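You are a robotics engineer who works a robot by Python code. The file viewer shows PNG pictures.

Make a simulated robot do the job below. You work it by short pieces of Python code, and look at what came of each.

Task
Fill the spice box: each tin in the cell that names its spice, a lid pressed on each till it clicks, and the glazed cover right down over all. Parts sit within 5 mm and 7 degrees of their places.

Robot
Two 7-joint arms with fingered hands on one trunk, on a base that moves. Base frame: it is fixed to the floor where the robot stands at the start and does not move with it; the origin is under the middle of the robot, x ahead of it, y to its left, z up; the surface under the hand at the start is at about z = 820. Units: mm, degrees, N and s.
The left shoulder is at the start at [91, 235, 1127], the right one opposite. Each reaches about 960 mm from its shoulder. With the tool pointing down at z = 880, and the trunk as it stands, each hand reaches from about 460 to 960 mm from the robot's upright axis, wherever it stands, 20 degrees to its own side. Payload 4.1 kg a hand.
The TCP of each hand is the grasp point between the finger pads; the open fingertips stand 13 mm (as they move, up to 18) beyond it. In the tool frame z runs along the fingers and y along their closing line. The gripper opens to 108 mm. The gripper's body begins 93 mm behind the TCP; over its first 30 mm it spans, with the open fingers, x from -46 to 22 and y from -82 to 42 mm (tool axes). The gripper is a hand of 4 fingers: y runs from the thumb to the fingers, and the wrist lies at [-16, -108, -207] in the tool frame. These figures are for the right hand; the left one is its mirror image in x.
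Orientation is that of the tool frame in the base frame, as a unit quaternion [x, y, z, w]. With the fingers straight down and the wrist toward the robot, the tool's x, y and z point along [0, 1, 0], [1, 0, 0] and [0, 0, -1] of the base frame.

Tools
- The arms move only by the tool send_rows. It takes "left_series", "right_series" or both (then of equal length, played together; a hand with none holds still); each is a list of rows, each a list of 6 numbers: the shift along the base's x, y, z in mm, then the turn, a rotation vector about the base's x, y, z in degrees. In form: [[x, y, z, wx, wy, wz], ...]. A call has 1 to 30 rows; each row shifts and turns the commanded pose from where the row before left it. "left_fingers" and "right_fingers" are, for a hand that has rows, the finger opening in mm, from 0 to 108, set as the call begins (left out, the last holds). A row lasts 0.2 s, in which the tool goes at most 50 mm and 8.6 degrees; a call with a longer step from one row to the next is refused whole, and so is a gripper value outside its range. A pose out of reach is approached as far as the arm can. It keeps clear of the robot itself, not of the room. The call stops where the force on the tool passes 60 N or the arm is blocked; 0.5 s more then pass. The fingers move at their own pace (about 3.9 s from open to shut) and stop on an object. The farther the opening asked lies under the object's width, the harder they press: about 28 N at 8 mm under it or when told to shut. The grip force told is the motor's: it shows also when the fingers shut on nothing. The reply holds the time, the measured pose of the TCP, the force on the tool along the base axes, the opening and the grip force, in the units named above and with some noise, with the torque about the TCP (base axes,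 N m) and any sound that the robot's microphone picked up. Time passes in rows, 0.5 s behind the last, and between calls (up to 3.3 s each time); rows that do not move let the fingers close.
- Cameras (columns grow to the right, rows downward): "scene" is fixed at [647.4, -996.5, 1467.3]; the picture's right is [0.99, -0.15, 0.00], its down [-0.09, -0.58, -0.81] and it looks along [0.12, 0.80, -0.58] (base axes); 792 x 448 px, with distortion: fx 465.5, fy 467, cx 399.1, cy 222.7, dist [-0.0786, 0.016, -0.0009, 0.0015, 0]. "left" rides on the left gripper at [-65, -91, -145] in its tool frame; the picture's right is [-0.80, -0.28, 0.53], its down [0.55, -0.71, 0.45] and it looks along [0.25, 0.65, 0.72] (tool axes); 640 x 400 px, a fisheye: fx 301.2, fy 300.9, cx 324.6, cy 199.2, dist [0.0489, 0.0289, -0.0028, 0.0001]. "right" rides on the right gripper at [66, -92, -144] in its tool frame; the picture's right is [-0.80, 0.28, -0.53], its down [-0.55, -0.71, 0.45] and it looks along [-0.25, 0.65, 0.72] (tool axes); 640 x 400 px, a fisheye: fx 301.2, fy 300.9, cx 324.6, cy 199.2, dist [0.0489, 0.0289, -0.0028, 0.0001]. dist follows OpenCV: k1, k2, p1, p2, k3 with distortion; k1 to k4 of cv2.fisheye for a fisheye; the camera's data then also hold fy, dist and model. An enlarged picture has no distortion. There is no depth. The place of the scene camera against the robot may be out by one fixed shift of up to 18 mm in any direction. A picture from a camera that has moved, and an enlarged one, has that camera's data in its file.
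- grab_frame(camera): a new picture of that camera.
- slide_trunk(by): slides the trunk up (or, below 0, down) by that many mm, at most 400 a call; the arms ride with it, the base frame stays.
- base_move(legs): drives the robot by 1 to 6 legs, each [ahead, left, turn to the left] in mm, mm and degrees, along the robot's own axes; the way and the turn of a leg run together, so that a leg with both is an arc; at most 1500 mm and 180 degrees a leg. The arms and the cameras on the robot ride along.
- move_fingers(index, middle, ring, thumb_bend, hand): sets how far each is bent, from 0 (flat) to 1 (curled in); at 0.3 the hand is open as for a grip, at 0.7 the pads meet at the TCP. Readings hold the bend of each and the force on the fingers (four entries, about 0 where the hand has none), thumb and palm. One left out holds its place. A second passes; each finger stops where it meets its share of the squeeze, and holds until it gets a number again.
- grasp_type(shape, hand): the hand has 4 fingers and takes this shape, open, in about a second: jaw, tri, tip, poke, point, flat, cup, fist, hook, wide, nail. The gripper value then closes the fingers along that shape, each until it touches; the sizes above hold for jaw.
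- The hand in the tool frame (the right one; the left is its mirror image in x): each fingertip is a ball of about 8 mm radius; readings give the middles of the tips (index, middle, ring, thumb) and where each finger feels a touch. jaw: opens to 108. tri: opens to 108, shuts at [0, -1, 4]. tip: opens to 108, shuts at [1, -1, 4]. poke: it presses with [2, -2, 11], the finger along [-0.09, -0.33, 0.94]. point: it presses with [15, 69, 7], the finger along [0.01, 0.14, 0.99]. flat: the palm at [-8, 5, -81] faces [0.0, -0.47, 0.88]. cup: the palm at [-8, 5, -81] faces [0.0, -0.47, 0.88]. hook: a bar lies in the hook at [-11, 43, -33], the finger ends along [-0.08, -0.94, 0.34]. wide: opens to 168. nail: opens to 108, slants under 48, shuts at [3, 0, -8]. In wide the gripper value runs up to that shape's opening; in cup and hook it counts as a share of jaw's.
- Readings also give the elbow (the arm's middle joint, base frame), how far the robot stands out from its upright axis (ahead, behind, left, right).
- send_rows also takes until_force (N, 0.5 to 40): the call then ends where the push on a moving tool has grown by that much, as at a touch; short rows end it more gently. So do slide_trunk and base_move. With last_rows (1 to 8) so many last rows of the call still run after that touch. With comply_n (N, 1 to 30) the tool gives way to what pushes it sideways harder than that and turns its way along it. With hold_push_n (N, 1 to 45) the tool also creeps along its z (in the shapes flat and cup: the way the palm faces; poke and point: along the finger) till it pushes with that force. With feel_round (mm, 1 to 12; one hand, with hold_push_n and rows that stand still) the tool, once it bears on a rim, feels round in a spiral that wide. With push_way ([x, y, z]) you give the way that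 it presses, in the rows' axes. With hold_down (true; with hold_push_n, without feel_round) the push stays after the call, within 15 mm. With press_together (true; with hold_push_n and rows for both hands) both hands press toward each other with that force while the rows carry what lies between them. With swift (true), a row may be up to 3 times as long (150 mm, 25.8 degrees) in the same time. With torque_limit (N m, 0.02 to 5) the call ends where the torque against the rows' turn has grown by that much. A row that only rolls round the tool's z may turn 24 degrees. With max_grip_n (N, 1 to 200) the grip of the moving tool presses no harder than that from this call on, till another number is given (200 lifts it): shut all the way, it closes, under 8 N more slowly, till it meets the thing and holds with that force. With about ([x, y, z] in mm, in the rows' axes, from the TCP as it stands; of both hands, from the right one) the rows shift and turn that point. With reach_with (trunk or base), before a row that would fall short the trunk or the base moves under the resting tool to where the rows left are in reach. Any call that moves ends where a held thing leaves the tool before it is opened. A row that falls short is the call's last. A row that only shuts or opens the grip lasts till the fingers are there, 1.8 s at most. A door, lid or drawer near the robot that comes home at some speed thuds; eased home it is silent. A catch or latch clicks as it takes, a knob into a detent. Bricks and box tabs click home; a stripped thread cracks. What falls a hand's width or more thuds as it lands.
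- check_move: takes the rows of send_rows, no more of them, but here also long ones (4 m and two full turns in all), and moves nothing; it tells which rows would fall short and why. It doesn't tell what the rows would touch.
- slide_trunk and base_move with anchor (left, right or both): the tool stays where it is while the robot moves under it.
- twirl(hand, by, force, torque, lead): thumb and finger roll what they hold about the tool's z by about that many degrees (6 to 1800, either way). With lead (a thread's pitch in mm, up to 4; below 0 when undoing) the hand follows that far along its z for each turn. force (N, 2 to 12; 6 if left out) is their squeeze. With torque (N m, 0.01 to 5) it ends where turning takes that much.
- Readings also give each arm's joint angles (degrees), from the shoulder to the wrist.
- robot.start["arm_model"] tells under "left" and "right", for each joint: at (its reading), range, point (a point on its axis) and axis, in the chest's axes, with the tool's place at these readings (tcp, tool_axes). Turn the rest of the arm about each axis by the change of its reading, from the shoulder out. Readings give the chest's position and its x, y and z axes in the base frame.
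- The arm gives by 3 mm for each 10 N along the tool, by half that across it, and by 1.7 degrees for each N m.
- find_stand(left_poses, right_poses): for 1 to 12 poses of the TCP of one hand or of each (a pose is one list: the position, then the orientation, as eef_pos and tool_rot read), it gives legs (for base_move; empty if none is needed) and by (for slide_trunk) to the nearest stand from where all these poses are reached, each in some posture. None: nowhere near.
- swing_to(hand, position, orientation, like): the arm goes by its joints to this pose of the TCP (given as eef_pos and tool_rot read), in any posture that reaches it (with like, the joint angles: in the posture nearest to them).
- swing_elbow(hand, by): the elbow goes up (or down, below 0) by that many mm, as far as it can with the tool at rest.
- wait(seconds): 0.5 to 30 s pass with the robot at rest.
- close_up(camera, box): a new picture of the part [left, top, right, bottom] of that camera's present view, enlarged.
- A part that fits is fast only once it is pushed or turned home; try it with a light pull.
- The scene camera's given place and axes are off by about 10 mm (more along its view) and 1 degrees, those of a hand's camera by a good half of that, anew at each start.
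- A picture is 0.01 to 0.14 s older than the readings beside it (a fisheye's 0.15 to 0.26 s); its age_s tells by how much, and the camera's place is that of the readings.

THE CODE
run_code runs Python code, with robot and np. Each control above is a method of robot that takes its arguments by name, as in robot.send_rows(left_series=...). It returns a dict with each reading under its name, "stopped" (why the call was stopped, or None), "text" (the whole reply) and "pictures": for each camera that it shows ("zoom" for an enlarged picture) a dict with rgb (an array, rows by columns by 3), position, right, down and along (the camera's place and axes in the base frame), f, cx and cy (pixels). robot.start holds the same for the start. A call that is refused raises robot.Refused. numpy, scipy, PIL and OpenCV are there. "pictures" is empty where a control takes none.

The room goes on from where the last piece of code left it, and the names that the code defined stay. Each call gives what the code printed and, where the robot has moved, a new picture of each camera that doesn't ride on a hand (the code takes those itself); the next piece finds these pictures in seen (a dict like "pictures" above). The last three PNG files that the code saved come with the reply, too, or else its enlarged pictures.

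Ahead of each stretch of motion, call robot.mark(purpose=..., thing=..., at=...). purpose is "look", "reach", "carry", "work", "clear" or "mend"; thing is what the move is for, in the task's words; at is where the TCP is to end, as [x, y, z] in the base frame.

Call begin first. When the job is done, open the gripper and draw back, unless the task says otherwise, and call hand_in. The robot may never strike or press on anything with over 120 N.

Request:
begin()

```text
The code runs in /workdir/runs/start0.
time: 0.0
left_eef_pos: [664.8, 148.5, 1085.1]
left_tool_rot: [0.708, 0.707, 0.0, -0.002]
left_force: [-0.5, -0.5, 0.2]
left_ft_torque: [0.0, -0.01, 0.01]
left_gripper_width: 107.5
left_finger_force: 0.0
left_shape: jaw
left_bend: [0.3, 0.3, 0.3, 0.3]
left_finger forces: [0.1, 0.0, 0.1, 0.0, 0.0, 0.1]
left_fingertips: [[-9.6, 61.2, 4.1], [9.7, 61.7, 4.2], [28.4, 61.8, -0.7], [6.5, -60.8, 2.3]]
left_joint angles: [71.6, 44.6, -36.6, 113.3, 55.9, -108.4, 64.2]
left_elbow: [428.2, 412.0, 1092.5]
right_eef_pos: [498.4, -357.6, 1116.1]
right_tool_rot: [0.707, 0.707, -0.002, 0.0]
right_force: [0.2, -0.8, -1.3]
right_ft_torque: [-0.02, -0.01, -0.02]
right_gripper_width: 107.8
right_finger_force: 0.0
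right_shape: jaw
right_bend: [0.3, 0.3, 0.3, 0.3]
right_finger forces: [0.0, 0.1, 0.0, 0.0, 0.0, 0.0]
right_fingertips: [[9.7, 61.2, 4.1], [-10.0, 61.7, 3.7], [-27.7, 61.7, -0.3], [-6.6, -61.2, 2.0]]
right_joint angles: [51.0, 92.4, -14.3, 114.1, -91.6, 88.5, -142.1]
right_elbow: [187.8, -597.9, 1185.0]
trunk travel left (down, up): [-619.0, 321.0]
robot x, y, heading: [-3.2, 2.0, -0.0]
stands out: [747.0, 289.0, 491.0, 674.0]
chest position: [4.6, -1.8, 1113.0]
chest axes: [[1.0, 0.0, -0.0038], [0.0, 1.0, 0.001], [0.0038, -0.001, 1.0]]
at 0 s; pictures: scene
```

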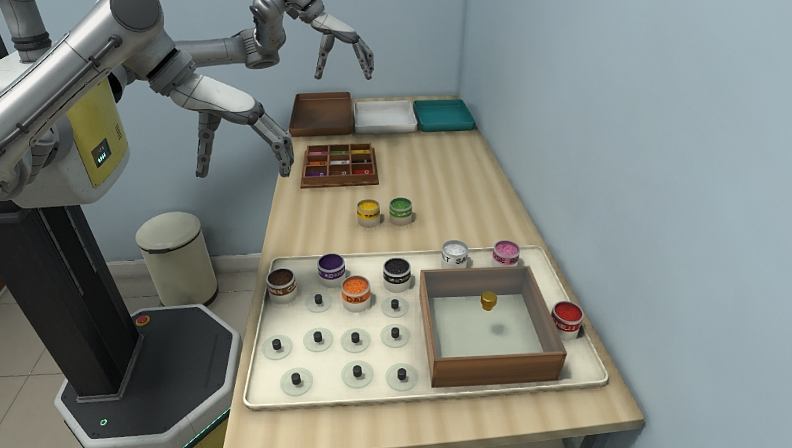

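```python
from PIL import Image
import cv2, json
print(robot.start.keys())
print({k:(v if k!='rgb' else v.shape) for k,v in robot.start['pictures']['scene'].items()})
print(robot.start['arm_model'])
def save(p,name,scale=1):
    im=Image.fromarray(np.asarray(p['rgb']).astype(np.uint8))
    if scale!=1: im=im.resize((int(im.width*scale),int(im.height*scale)),Image.LANCZOS)
    im.save(name)
z1=robot.close_up(camera='scene',box=[290,130,390,196])['pictures']['zoom']
print({k:(v if k!='rgb' else v.shape) for k,v in z1.items()})
save(z1,'z1.png')
L0=robot.grab_frame(camera='left')['pictures']['left']
R0=robot.grab_frame(camera='right')['pictures']['right']
print({k:(v if k!='rgb' else v.shape) for k,v in L0.items()})
save(L0,'l.png',2);save(R0,'r.png',2)
```

```text
dict_keys(['stopped', 'text', 'time', 'left_eef_pos', 'left_tool_rot', 'left_force', 'left_ft_torque', 'left_gripper_width', 'left_finger_force', 'left_shape', 'left_bend', 'left_finger forces', 'left_fingertips', 'left_joint angles', 'left_elbow', 'right_eef_pos', 'right_tool_rot', 'right_force', 'right_ft_torque', 'right_gripper_width', 'right_finger_force', 'right_shape', 'right_bend', 'right_finger forces', 'right_fingertips', 'right_joint angles', 'right_elbow', 'trunk travel left (down, up)', 'robot x, y, heading', 'stands out', 'chest position', 'chest axes', 'pictures', 'arm_model'])
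{'position': array([ 647.4, -996.5, 1467.3]), 'right': array([ 0.9893, -0.1456,  0.    ]), 'down': array([-0.0851, -0.5784, -0.8113]), 'along': array([ 0.1181,  0.8027, -0.5846]), 'f': 465.5, 'cx': 399.1, 'cy': 222.7, 'fy': 467.0, 'dist': array([-0.0786,  0.016 , -0.0009,  0.0015,  0.    ]), 'model': 'radial', 'age_s': 0.1, 'rgb': (448, 792, 3)}
{'left': {'at': [71.63, 44.57, -36.6, 113.3, 55.87, -108.41, 64.22], 'range': [[-66.0, 170.0], [-23.0, 147.0], [-147.0, 147.0], [2.0, 144.0], [-164.0, 164.0], [-115.0, 115.0], [-172.0, 172.0]], 'point': [[65.7, 166.8, 0.4], [86.3, 236.0, 14.6], [183.2, 296.0, -0.2], [425.3, 413.6, -19.2], [470.5, 329.8, 36.3], [547.7, 166.5, 184.7], [581.1, 166.4, 141.0]], 'axis': [[0.0011, -0.9556, -0.2945], [0.3117, -0.2795, 0.9081], [-0.8432, -0.5219, 0.1288], [0.1658, -0.4803, -0.8613], [-0.1362, 0.8539, -0.5024], [-0.7155, -0.4355, -0.5463], [-0.6072, 0.0008, 0.7946]], 'slides': [False, False, False, False, False, False, False], 'tcp': [657.3, 150.1, -21.5], 'tool_axes': [[0.0, 1.0, -0.001], [1.0, 0.0, 0.0067], [0.0067, -0.001, -1.0]]}, 'right': {'at': [51.03, 92.36, -14.32, 114.09, -91.64, 88.48, -142.12], 'range': [[-66.0, 170.0], [-23.0, 147.0], [-147.0, 147.0], [2.0, 144.0], [-164.0, 164.0], [-115.0, 115.0], [-172.0, 172.0]], 'point': [[65.7, -164.5, 0.7], [82.6, -235.7, 8.6], [105.4, -347.2, 23.9], [183.6, -599.9, 77.4], [267.5, -559.8, 136.8], [380.0, -370.5, 214.9], [413.4, -370.5, 171.2]], 'axis': [[-0.0011, -0.955, 0.2965], [-0.626, -0.2305, -0.7449], [0.1984, -0.971, 0.1337], [-0.5759, -0.0051, 0.8175], [0.643, 0.6147, 0.4568], [-0.4881, 0.7886, -0.374], [0.607, -0.0012, -0.7947]], 'slides': [False, False, False, False, False, False, False], 'tcp': [489.6, -354.6, 8.7], 'tool_axes': [[-0.0002, 1.0, -0.0016], [1.0, 0.0002, 0.0065],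 [0.0065, -0.0016, -1.0]]}}
{'position': array([ 647.4, -996.5, 1467.3]), 'right': array([ 0.9893, -0.1456,  0.    ]), 'down': array([-0.0851, -0.5784, -0.8113]), 'along': array([ 0.1181,  0.8027, -0.5846]), 'f': 3131.4, 'cx': 796.5, 'cy': 625.8, 'age_s': 0.1, 'rgb': (447, 792, 3)}
{'position': array([ 574.8,   82.9, 1230.9]), 'right': array([-0.2824, -0.7976, -0.5329]), 'down': array([-0.7064,  0.5488, -0.4471]), 'along': array([ 0.649 ,  0.2502, -0.7185]), 'f': 301.2, 'cx': 324.6, 'cy': 199.2, 'fy': 300.9, 'dist': array([ 0.0489,  0.0289, -0.0028,  0.0001]), 'model': 'fisheye', 'age_s': 0.216, 'rgb': (400, 640, 3)}
at 0 s; pictures: z1.png, l.png, r.png
```

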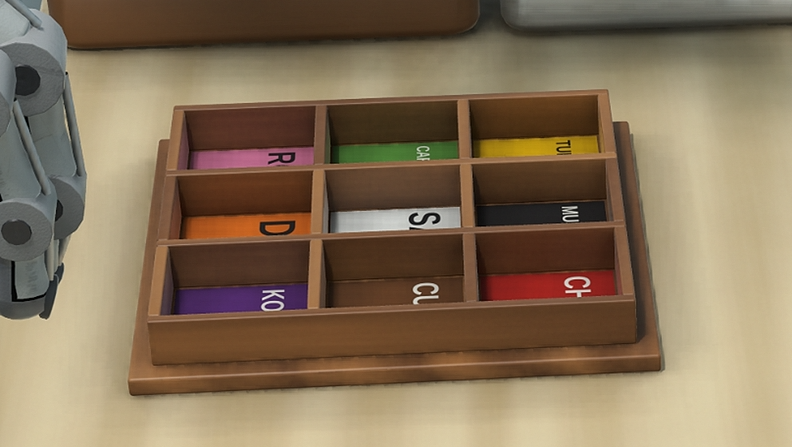

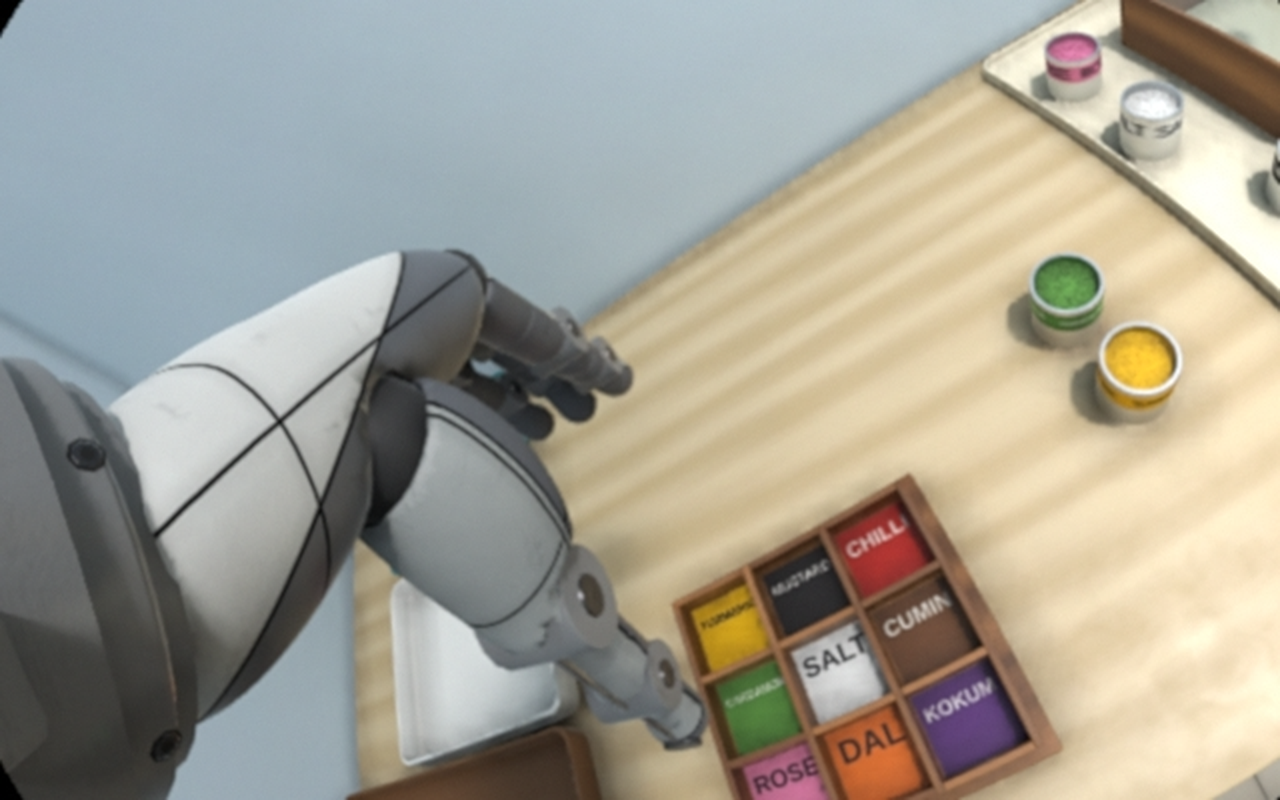

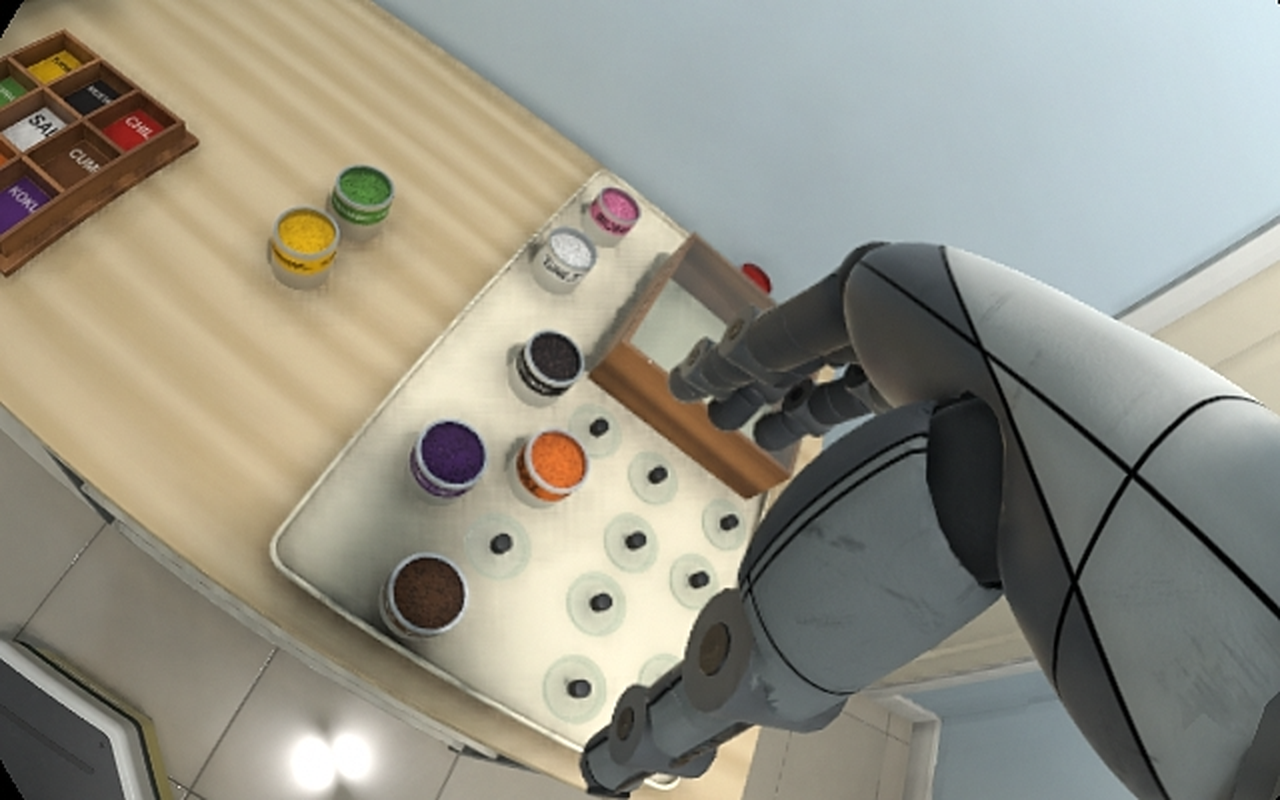

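```python
def zoom(cam,box):
    return robot.close_up(camera=cam,box=list(box))['pictures']['zoom']
z2=zoom('scene',[255,240,425,336]);save(z2,'z2.png',1.5)
z3=zoom('scene',[340,185,540,298]);save(z3,'z3.png',1.5)
z4=zoom('scene',[400,255,640,391]);save(z4,'z4.png',1.5)
```

```text
at 0 s; pictures: z2.png, z3.png, z4.png
```

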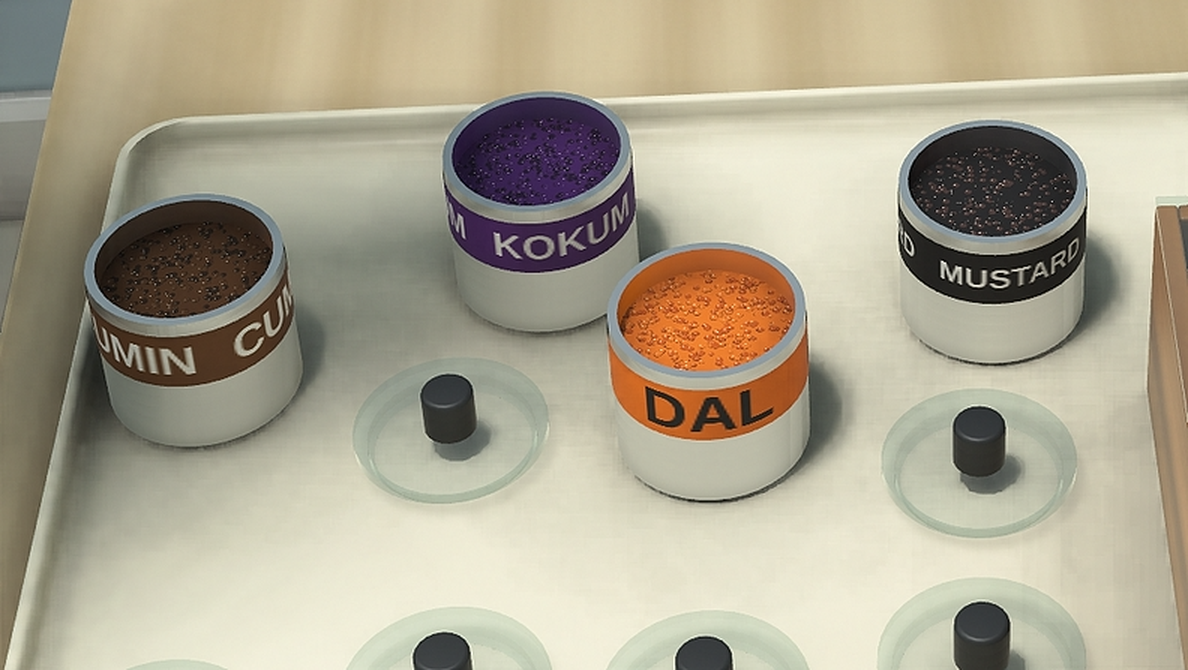

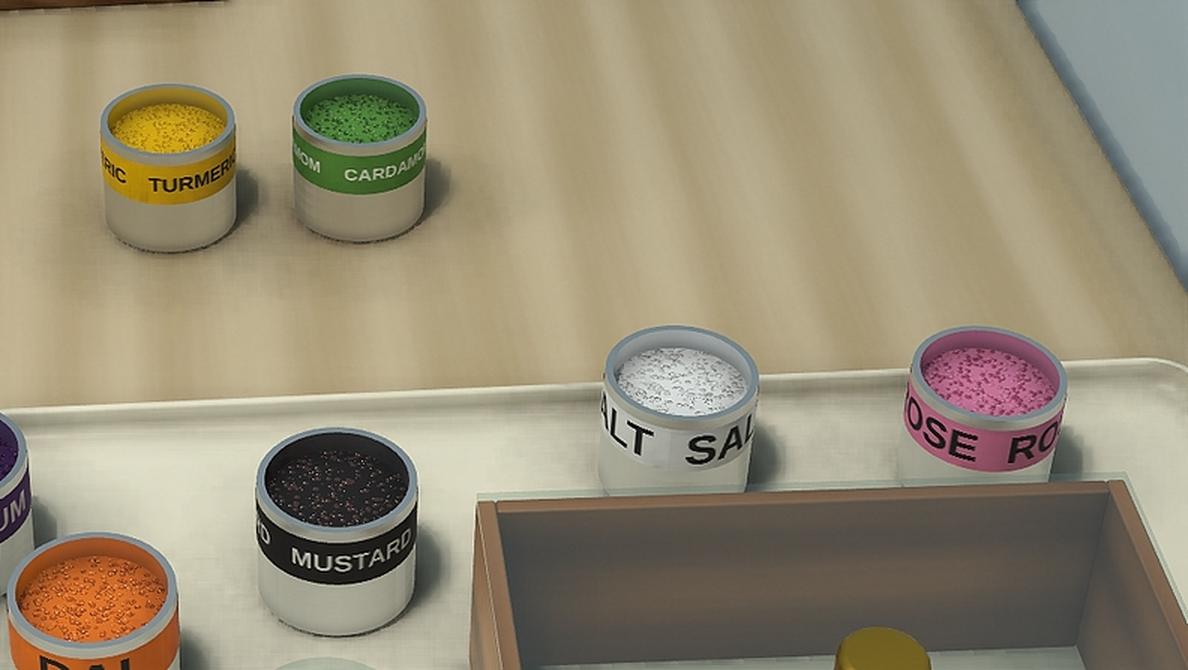

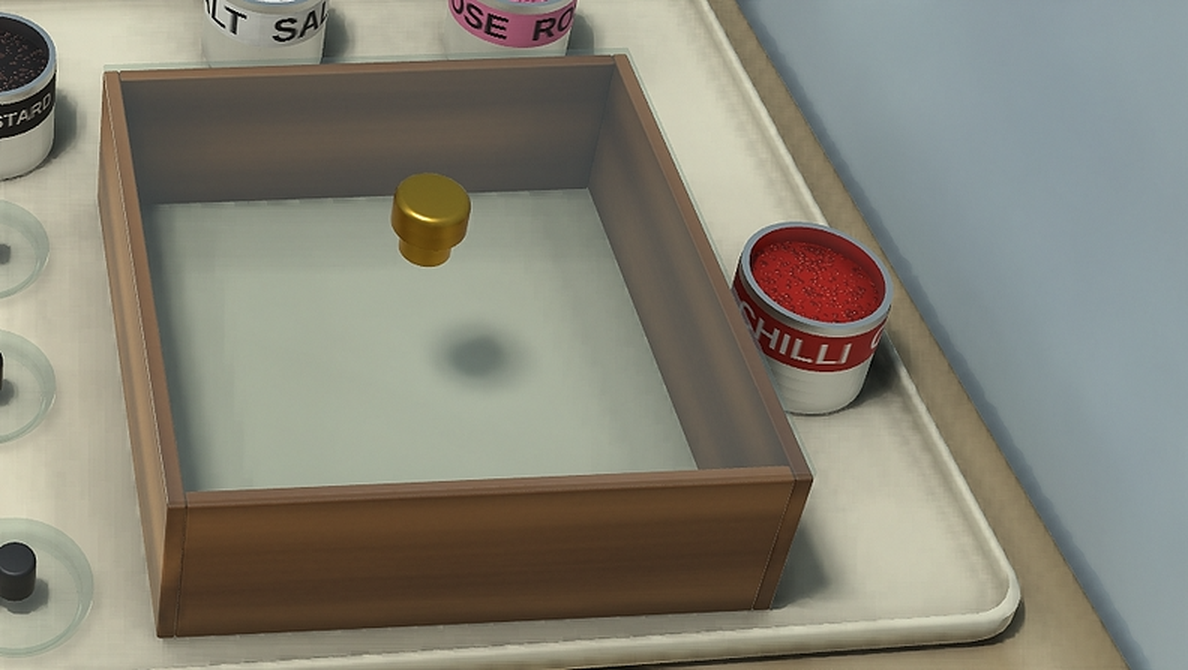

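```python
from scipy.spatial.transform import Rotation as Rot, Slerp
from scipy.optimize import least_squares
np.set_printoptions(precision=2,suppress=True,linewidth=160)
def camR(p):
    M=np.array([p['right'],p['down'],p['along']],float).T
    U,_,Vt=np.linalg.svd(M); return U@Vt
def camK(p): return np.array([[p['f'],0,p['cx']],[0,p.get('fy',p['f']),p['cy']],[0,0,1.]])
def raycam(p,uv):
    uv=np.array(uv,float).reshape(-1,1,2)
    m=p.get('model')
    if m=='fisheye': xy=cv2.fisheye.undistortPoints(uv,camK(p),np.array(p['dist'],float).reshape(4,1)).reshape(-1,2)
    elif m=='radial': xy=cv2.undistortPoints(uv,camK(p),np.array(p['dist'],float)).reshape(-1,2)
    else: xy=(uv.reshape(-1,2)-[p['cx'],p['cy']])/[p['f'],p.get('fy',p['f'])]
    d=np.c_[xy,np.ones(len(xy))]
    return d/np.linalg.norm(d,axis=1)[:,None]
def rays(p,uv): return raycam(p,uv)@camR(p).T
def onz(p,uv,z):
    d=rays(p,uv);o=np.array(p['position'],float)
    t=(z-o[2])/d[:,2]
    r=o+d*t[:,None]
    return r[0] if len(r)==1 else r
def proj(p,P):
    P=np.array(P,float).reshape(-1,3)
    c=(P-np.array(p['position']))@camR(p)
    m=p.get('model')
    if m=='fisheye':
        r=np.hypot(c[:,0],c[:,1]);th=np.arctan2(r,c[:,2]);k=p['dist']
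        td=th*(1+k[0]*th**2+k[1]*th**4+k[2]*th**6+k[3]*th**8)
        s=td/np.maximum(r,1e-9)
        return np.c_[p['f']*c[:,0]*s+p['cx'],p['fy']*c[:,1]*s+p['cy']]
    if m=='radial':
        return cv2.projectPoints(c,np.zeros(3),np.zeros(3),camK(p),np.array(p['dist'],float))[0].reshape(-1,2)
    return np.c_[p['f']*c[:,0]/c[:,2]+p['cx'],p.get('fy',p['f'])*c[:,1]/c[:,2]+p['cy']]
def tri(obs):
    A=np.zeros((3,3));b=np.zeros(3)
    for p,uv in obs:
        d=rays(p,uv)[0];M=np.eye(3)-np.outer(d,d);A+=M;b+=M@np.array(p['position'])
    X=np.linalg.solve(A,b)
    e=[np.linalg.norm(np.cross(rays(p,uv)[0],X-p['position'])) for p,uv in obs]
    return X,np.array(e)
S0=robot.start['pictures']['scene']
obs={'turmeric':[(z3,(168/1.5,120/1.5)),(L0,(1140/2,358/2)),(R0,(305/2,234/2))],
'cardamom':[(z3,(359/1.5,109/1.5)),(L0,(1067/2,283/2)),(R0,(363/2,188/2))],
'salt':[(z3,(682/1.5,372/1.5)),(L0,(1152/2,102/2)),(R0,(570/2,248/2))],
'rose':[(z3,(989/1.5,372/1.5)),(L0,(1073/2,48/2)),(R0,(617/2,205/2))],
'mustard':[(z3,(337/1.5,479/1.5)),(R0,(554/2,358/2))],
'dal':[(z2,(707/1.5,310/1.5)),(R0,(557/2,461/2))],
'kokum':[(z2,(537/1.5,151/1.5)),(R0,(451/2,453/2))],
'cumin':[(z2,(186/1.5,259/1.5)),(R0,(428/2,592/2))]}
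for k,o in obs.items():
    print(k,*tri(o), tri(o[1:]) if len(o)>2 else '')
z5=zoom('scene',[255,310,425,406]);save(z5,'z5.png',1.5)
z6=zoom('left',[320,230,560,400]);save(z6,'z6.png',2)
z7=zoom('right',[220,190,380,320]);save(z7,'z7.png',2)
```

```text
turmeric [704.89 -98.24 863.64] [6.35 2.37 6.39] (array([ 707.06, -100.45,  854.28]), array([0.17, 0.17]))
cardamom [ 780.53 -101.13  863.99] [5.9  3.69 5.15] (array([ 783.21, -103.06,  856.08]), array([1.69, 1.69]))
salt [ 866.85 -285.05  866.43] [6.03 6.79 7.14] (array([ 874.35, -291.1 ,  855.52]), array([4.32, 4.32]))
rose [ 972.04 -300.06  866.82] [5.42 7.51 6.82] (array([ 980.7 , -305.66,  857.2 ]), array([5.31, 5.31]))
mustard [ 737.09 -331.66  876.38] [5.78 5.78] 
dal [ 653.69 -372.65  876.97] [6.66 6.66] 
kokum [ 611.08 -300.9   876.84] [6.5 6.5] 
cumin [ 515.89 -333.21  879.37] [6.6 6.6]
at 0 s; pictures: z5.png, z6.png, z7.png
```

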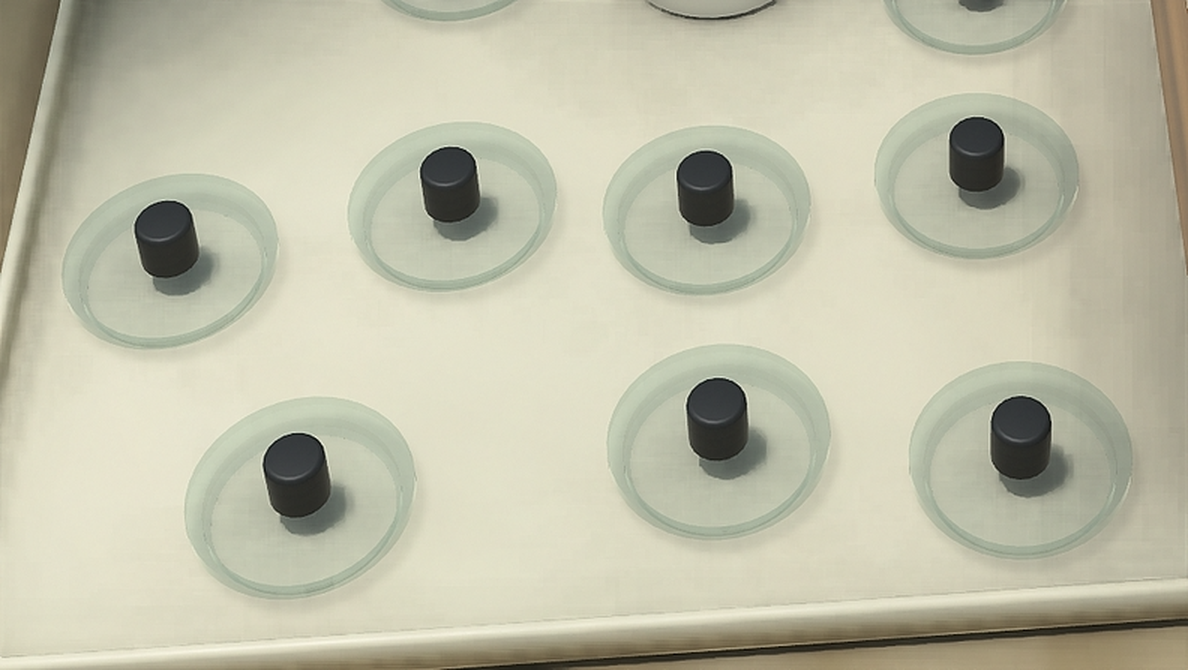

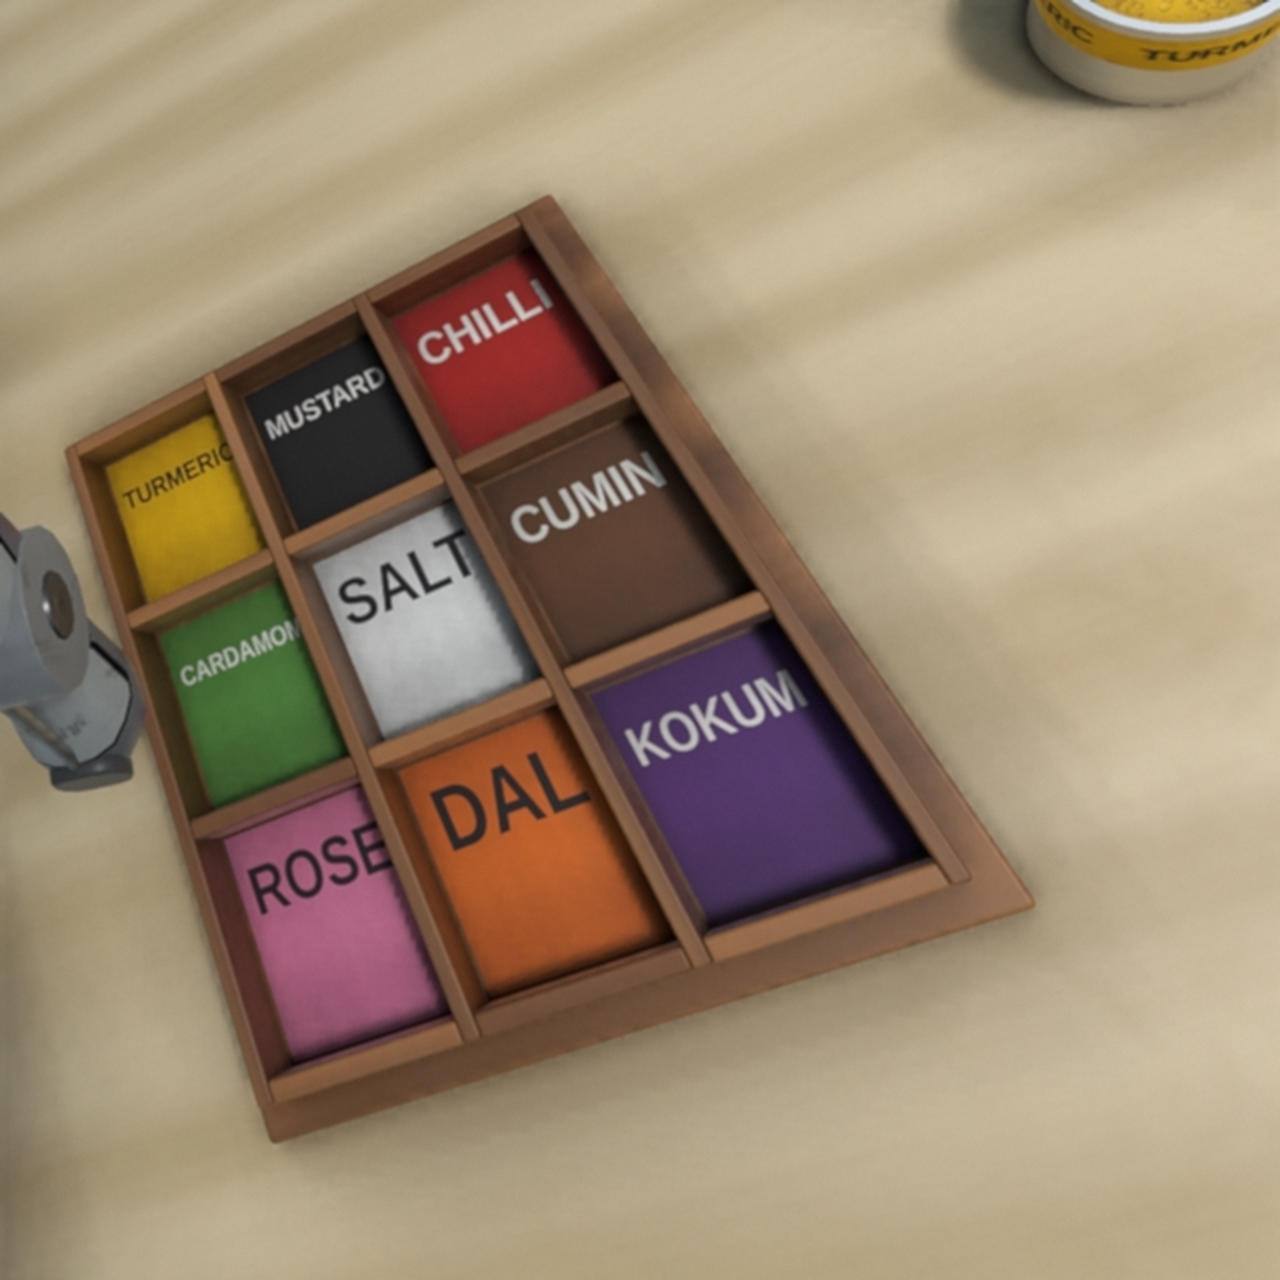

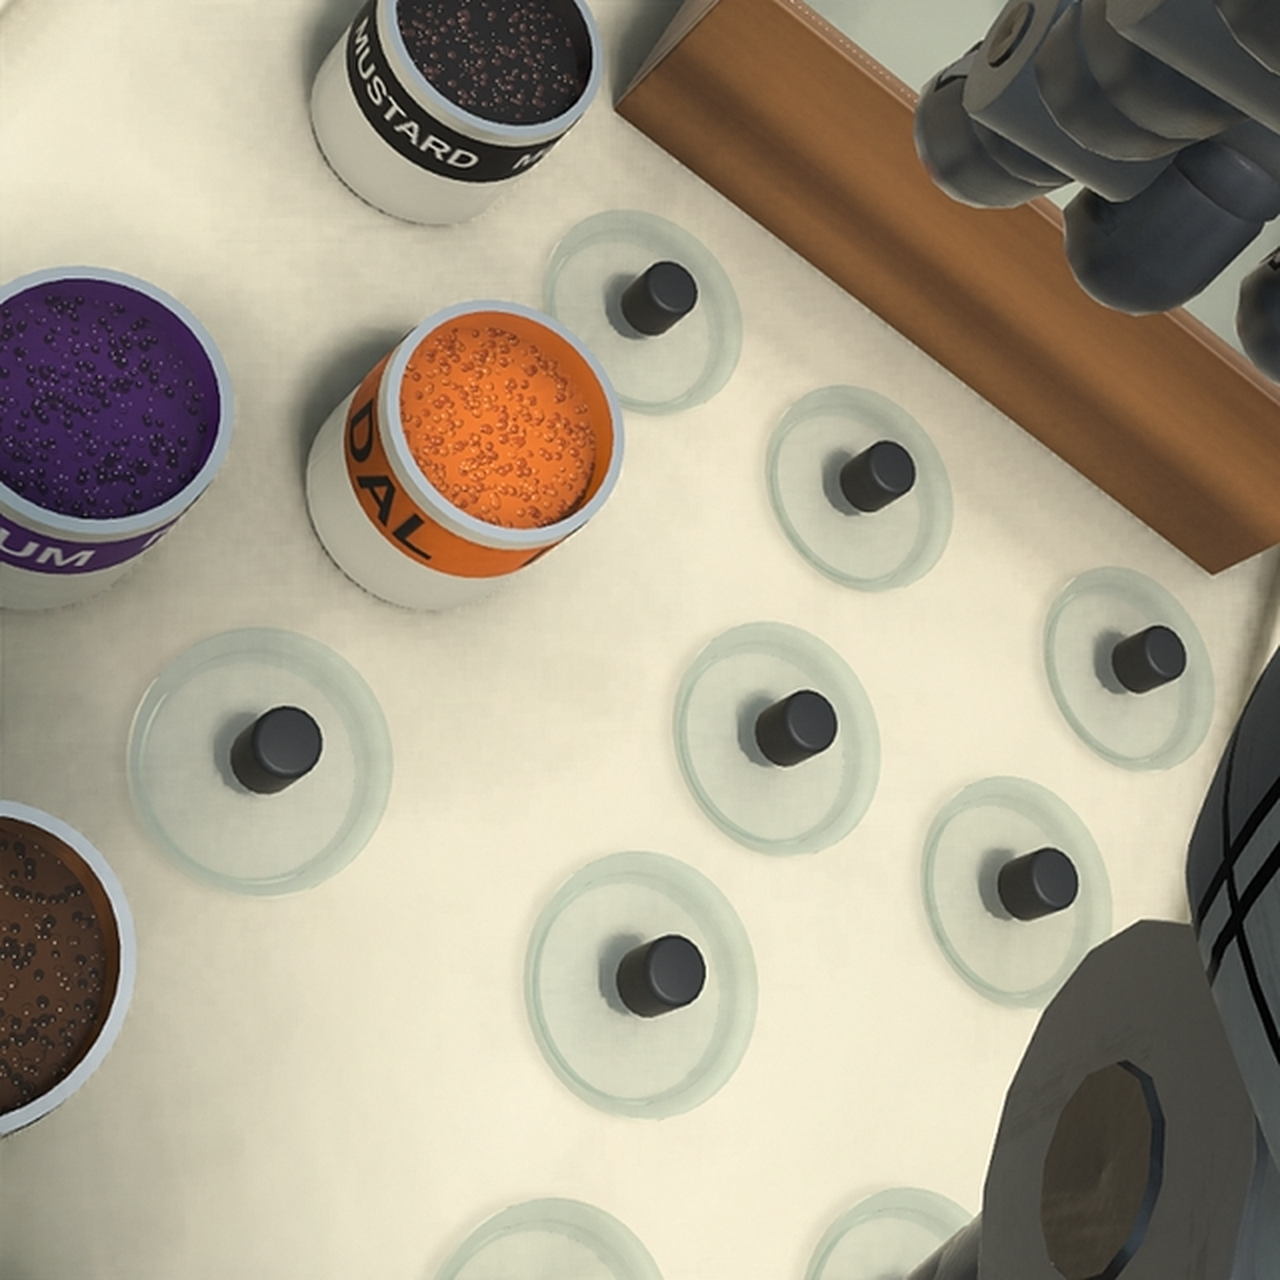

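```python
print({k:(v if k!='rgb' else v.shape) for k,v in z6.items()})
print({k:(v if k!='rgb' else v.shape) for k,v in z7.items()})
r=robot.close_up(camera='right',box=[0,0,120,140]);print(r.keys());print(r['text'])
z8=r['pictures']['zoom'];save(z8,'z8.png',2)
for i in range(4):
    p=robot.grab_frame(camera='right')['pictures']['right'];print(p['position'],p['right']*100,p['along']*100)
z9=zoom('scene',[295,135,385,192]);save(z9,'z9.png',2)
z10=zoom('scene',[0,150,300,448]);save(z10,'z10.png',1)
```

```text
{'position': array([ 574.8,   82.9, 1230.9]), 'right': array([-0.28, -0.8 , -0.53]), 'down': array([-0.71,  0.55, -0.45]), 'along': array([ 0.65,  0.25, -0.72]), 'f': 577.1, 'cx': 9.9, 'cy': 21.2, 'age_s': 0.216, 'rgb': (640, 640, 3)}
{'position': array([ 405.9, -291.7, 1261.9]), 'right': array([ 0.28, -0.8 ,  0.53]), 'down': array([-0.71, -0.55, -0.45]), 'along': array([ 0.65, -0.25, -0.72]), 'f': 1120.0, 'cx': 422.2, 'cy': 93.6, 'age_s': 0.246, 'rgb': (640, 640, 3)}
dict_keys(['stopped', 'text', '1.11 times; it has an f, cx and cy of its own', 'pictures'])
1.11 times; it has an f, cx and cy of its own
[ 405.9 -291.7 1261.9] [ 28.39 -79.81  53.14] [ 64.85 -24.85 -71.96]
[ 405.9 -291.7 1261.9] [ 28.39 -79.81  53.14] [ 64.85 -24.85 -71.96]
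[ 405.9 -291.7 1261.9] [ 28.39 -79.81  53.14] [ 64.85 -24.85 -71.96]
[ 405.9 -291.7 1261.9] [ 28.39 -79.81  53.14] [ 64.85 -24.85 -71.96]
at 0 s; pictures: z8.png, z9.png, z10.png
```

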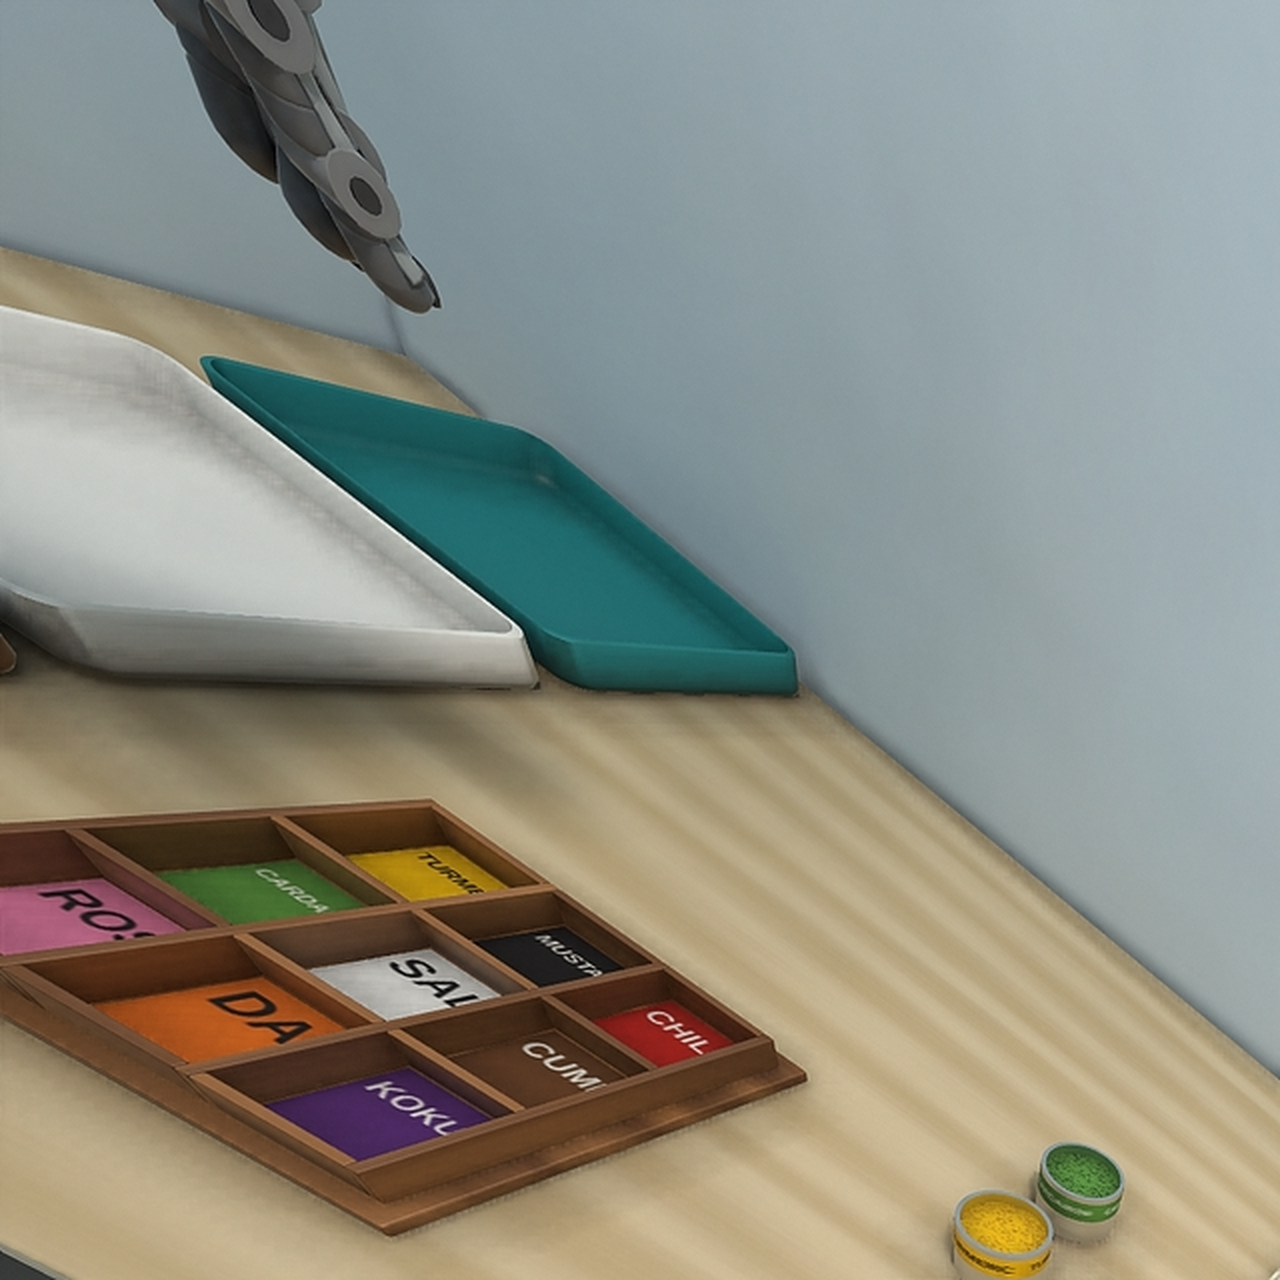

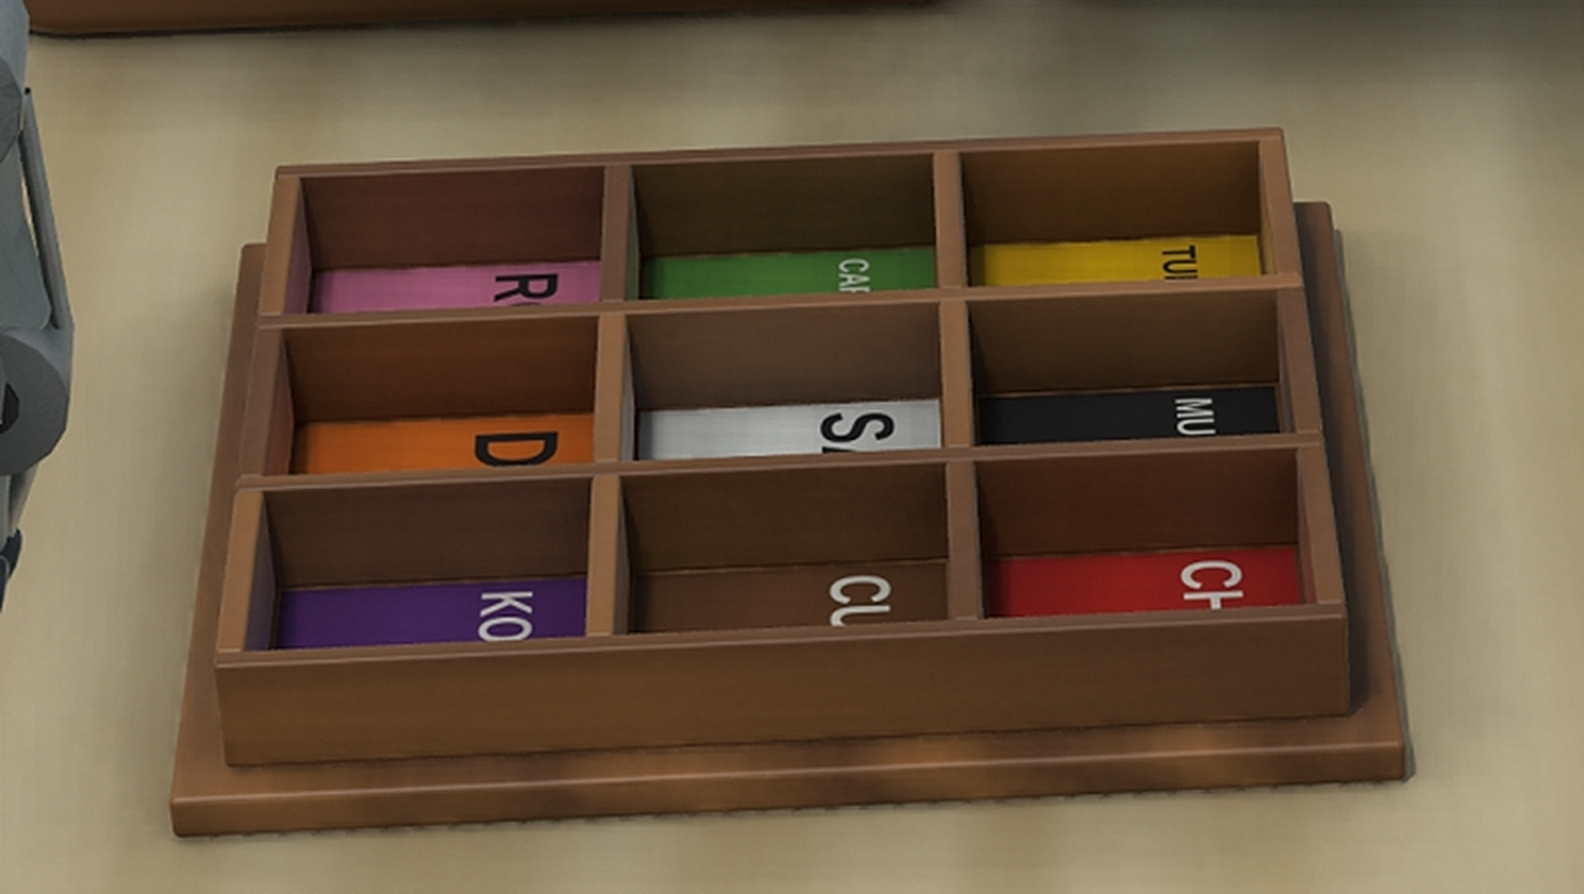

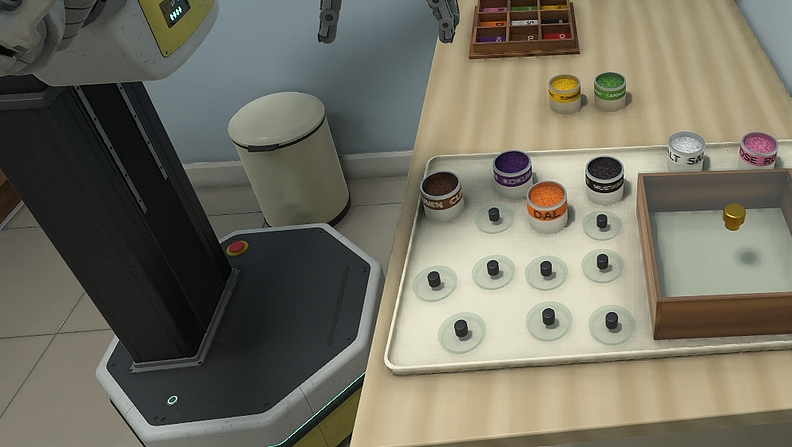

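```python
from scipy import ndimage as ndi
COR={'scene':np.zeros(6),'left':np.zeros(6),'right':np.zeros(6)}
def cor(p,c=None):
    c=COR[p['cam']] if c is None else c
    R=camR(p);q=dict(p)
    q['position']=np.array(p['position'])+R@c[:3]
    R2=R@Rot.from_rotvec(np.radians(c[3:6])).as_matrix()
    q['right'],q['down'],q['along']=R2.T
    return q
def frame(cam):
    p=robot.grab_frame(camera=cam)['pictures'][cam];p['cam']=cam;return p
def zoom(cam,box):
    p=robot.close_up(camera=cam,box=[float(b) for b in box])['pictures']['zoom'];p['cam']=cam;return p
for p,c in [(S0,'scene'),(L0,'left'),(R0,'right'),(z1,'scene'),(z2,'scene'),(z3,'scene'),(z4,'scene'),(z5,'scene'),(z6,'left'),(z7,'right'),(z8,'right'),(z9,'scene')]: p['cam']=c
def zoom_at(fr,P,size,minpx=50):
    q=cor(fr);P=np.array(P,float)
    d=P-q['position'];d/=np.linalg.norm(d)
    a=np.cross(d,[0.3,0.2,1]);a/=np.linalg.norm(a);b=np.cross(d,a)
    t=np.linspace(0,2*np.pi,16)
    uv=proj(q,P+size/2*(np.outer(np.cos(t),a)+np.outer(np.sin(t),b)))
    H,W=fr['rgb'].shape[:2]
    lo=uv.min(0);hi=uv.max(0);c=(lo+hi)/2;h=np.maximum((hi-lo)/2,minpx/2)
    box=[max(0,c[0]-h[0]),max(0,c[1]-h[1]),min(W,c[0]+h[0]),min(H,c[1]+h[1])]
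    if box[2]-box[0]<12 or box[3]-box[1]<12: return None
    return zoom(fr['cam'],[round(b) for b in box])
def circ(c,r,n=72):
    t=np.linspace(0,2*np.pi,n,endpoint=False)
    return np.array(c,float)+np.c_[r*np.cos(t),r*np.sin(t),0*t]
def sheet(ims,name,cols=3,w=520):
    ims=[i if isinstance(i,np.ndarray) else i['rgb'] for i in ims]
    ims=[cv2.resize(np.ascontiguousarray(i).astype(np.uint8),(w,int(i.shape[0]*w/i.shape[1])),interpolation=cv2.INTER_AREA if w<i.shape[1] else cv2.INTER_CUBIC) for i in ims]
    h=max(i.shape[0] for i in ims);rows=-(-len(ims)//cols)
    S=np.zeros((rows*h,cols*w,3),np.uint8)
    for k,i in enumerate(ims): S[k//cols*h:k//cols*h+i.shape[0],k%cols*w:k%cols*w+w]=i
    Image.fromarray(S).save(name)
tinpx={'scene':{'turmeric':(368,206),'cardamom':(400,204),'salt':(454,247),'rose':(506,247),'mustard':(397,266),'dal':(356,284),'kokum':(331,261),'cumin':(281,277),'chilli':(568,311)},
'left':{'turmeric':(570,179),'cardamom':(533,141),'salt':(576,51),'rose':(536,24)},
'right':{'turmeric':(152,117),'cardamom':(181,94),'salt':(285,124),'rose':(308,102),'mustard':(277,179),'dal':(278,230),'kokum':(225,226),'cumin':(214,296)}}
TZ={}
for cam,d in tinpx.items():
    for k,(u,v) in d.items():
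        h=26 if cam!='scene' else 22
        TZ[cam,k]=zoom(cam,[u-h,max(0,v-h+3),u+h,v+h+3])
sheet([TZ[k] for k in TZ if k[0]=='scene'],'a.png')
sheet([TZ[k] for k in TZ if k[0]!='scene'],'b.png',4,400)
print({k:p['f'] for k,p in TZ.items()})
```

```text
{('scene', 'turmeric'): 4731.4, ('scene', 'cardamom'): 4740.8, ('scene', 'salt'): 4722.0, ('scene', 'rose'): 4712.6, ('scene', 'mustard'): 4731.4, ('scene', 'dal'): 4703.4, ('scene', 'kokum'): 4703.4, ('scene', 'cumin'): 4666.4, ('scene', 'chilli'): 4603.3, ('left', 'turmeric'): 2058.2, ('left', 'cardamom'): 2292.0, ('left', 'salt'): 1553.7, ('left', 'rose'): 1777.3, ('right', 'turmeric'): 2387.5, ('right', 'cardamom'): 2387.5, ('right', 'salt'): 2387.5, ('right', 'rose'): 2387.5, ('right', 'mustard'): 2387.5, ('right', 'dal'): 2387.5, ('right', 'kokum'): 2387.5, ('right', 'cumin'): 2387.5}
at 0 s; pictures: a.png, b.png
```

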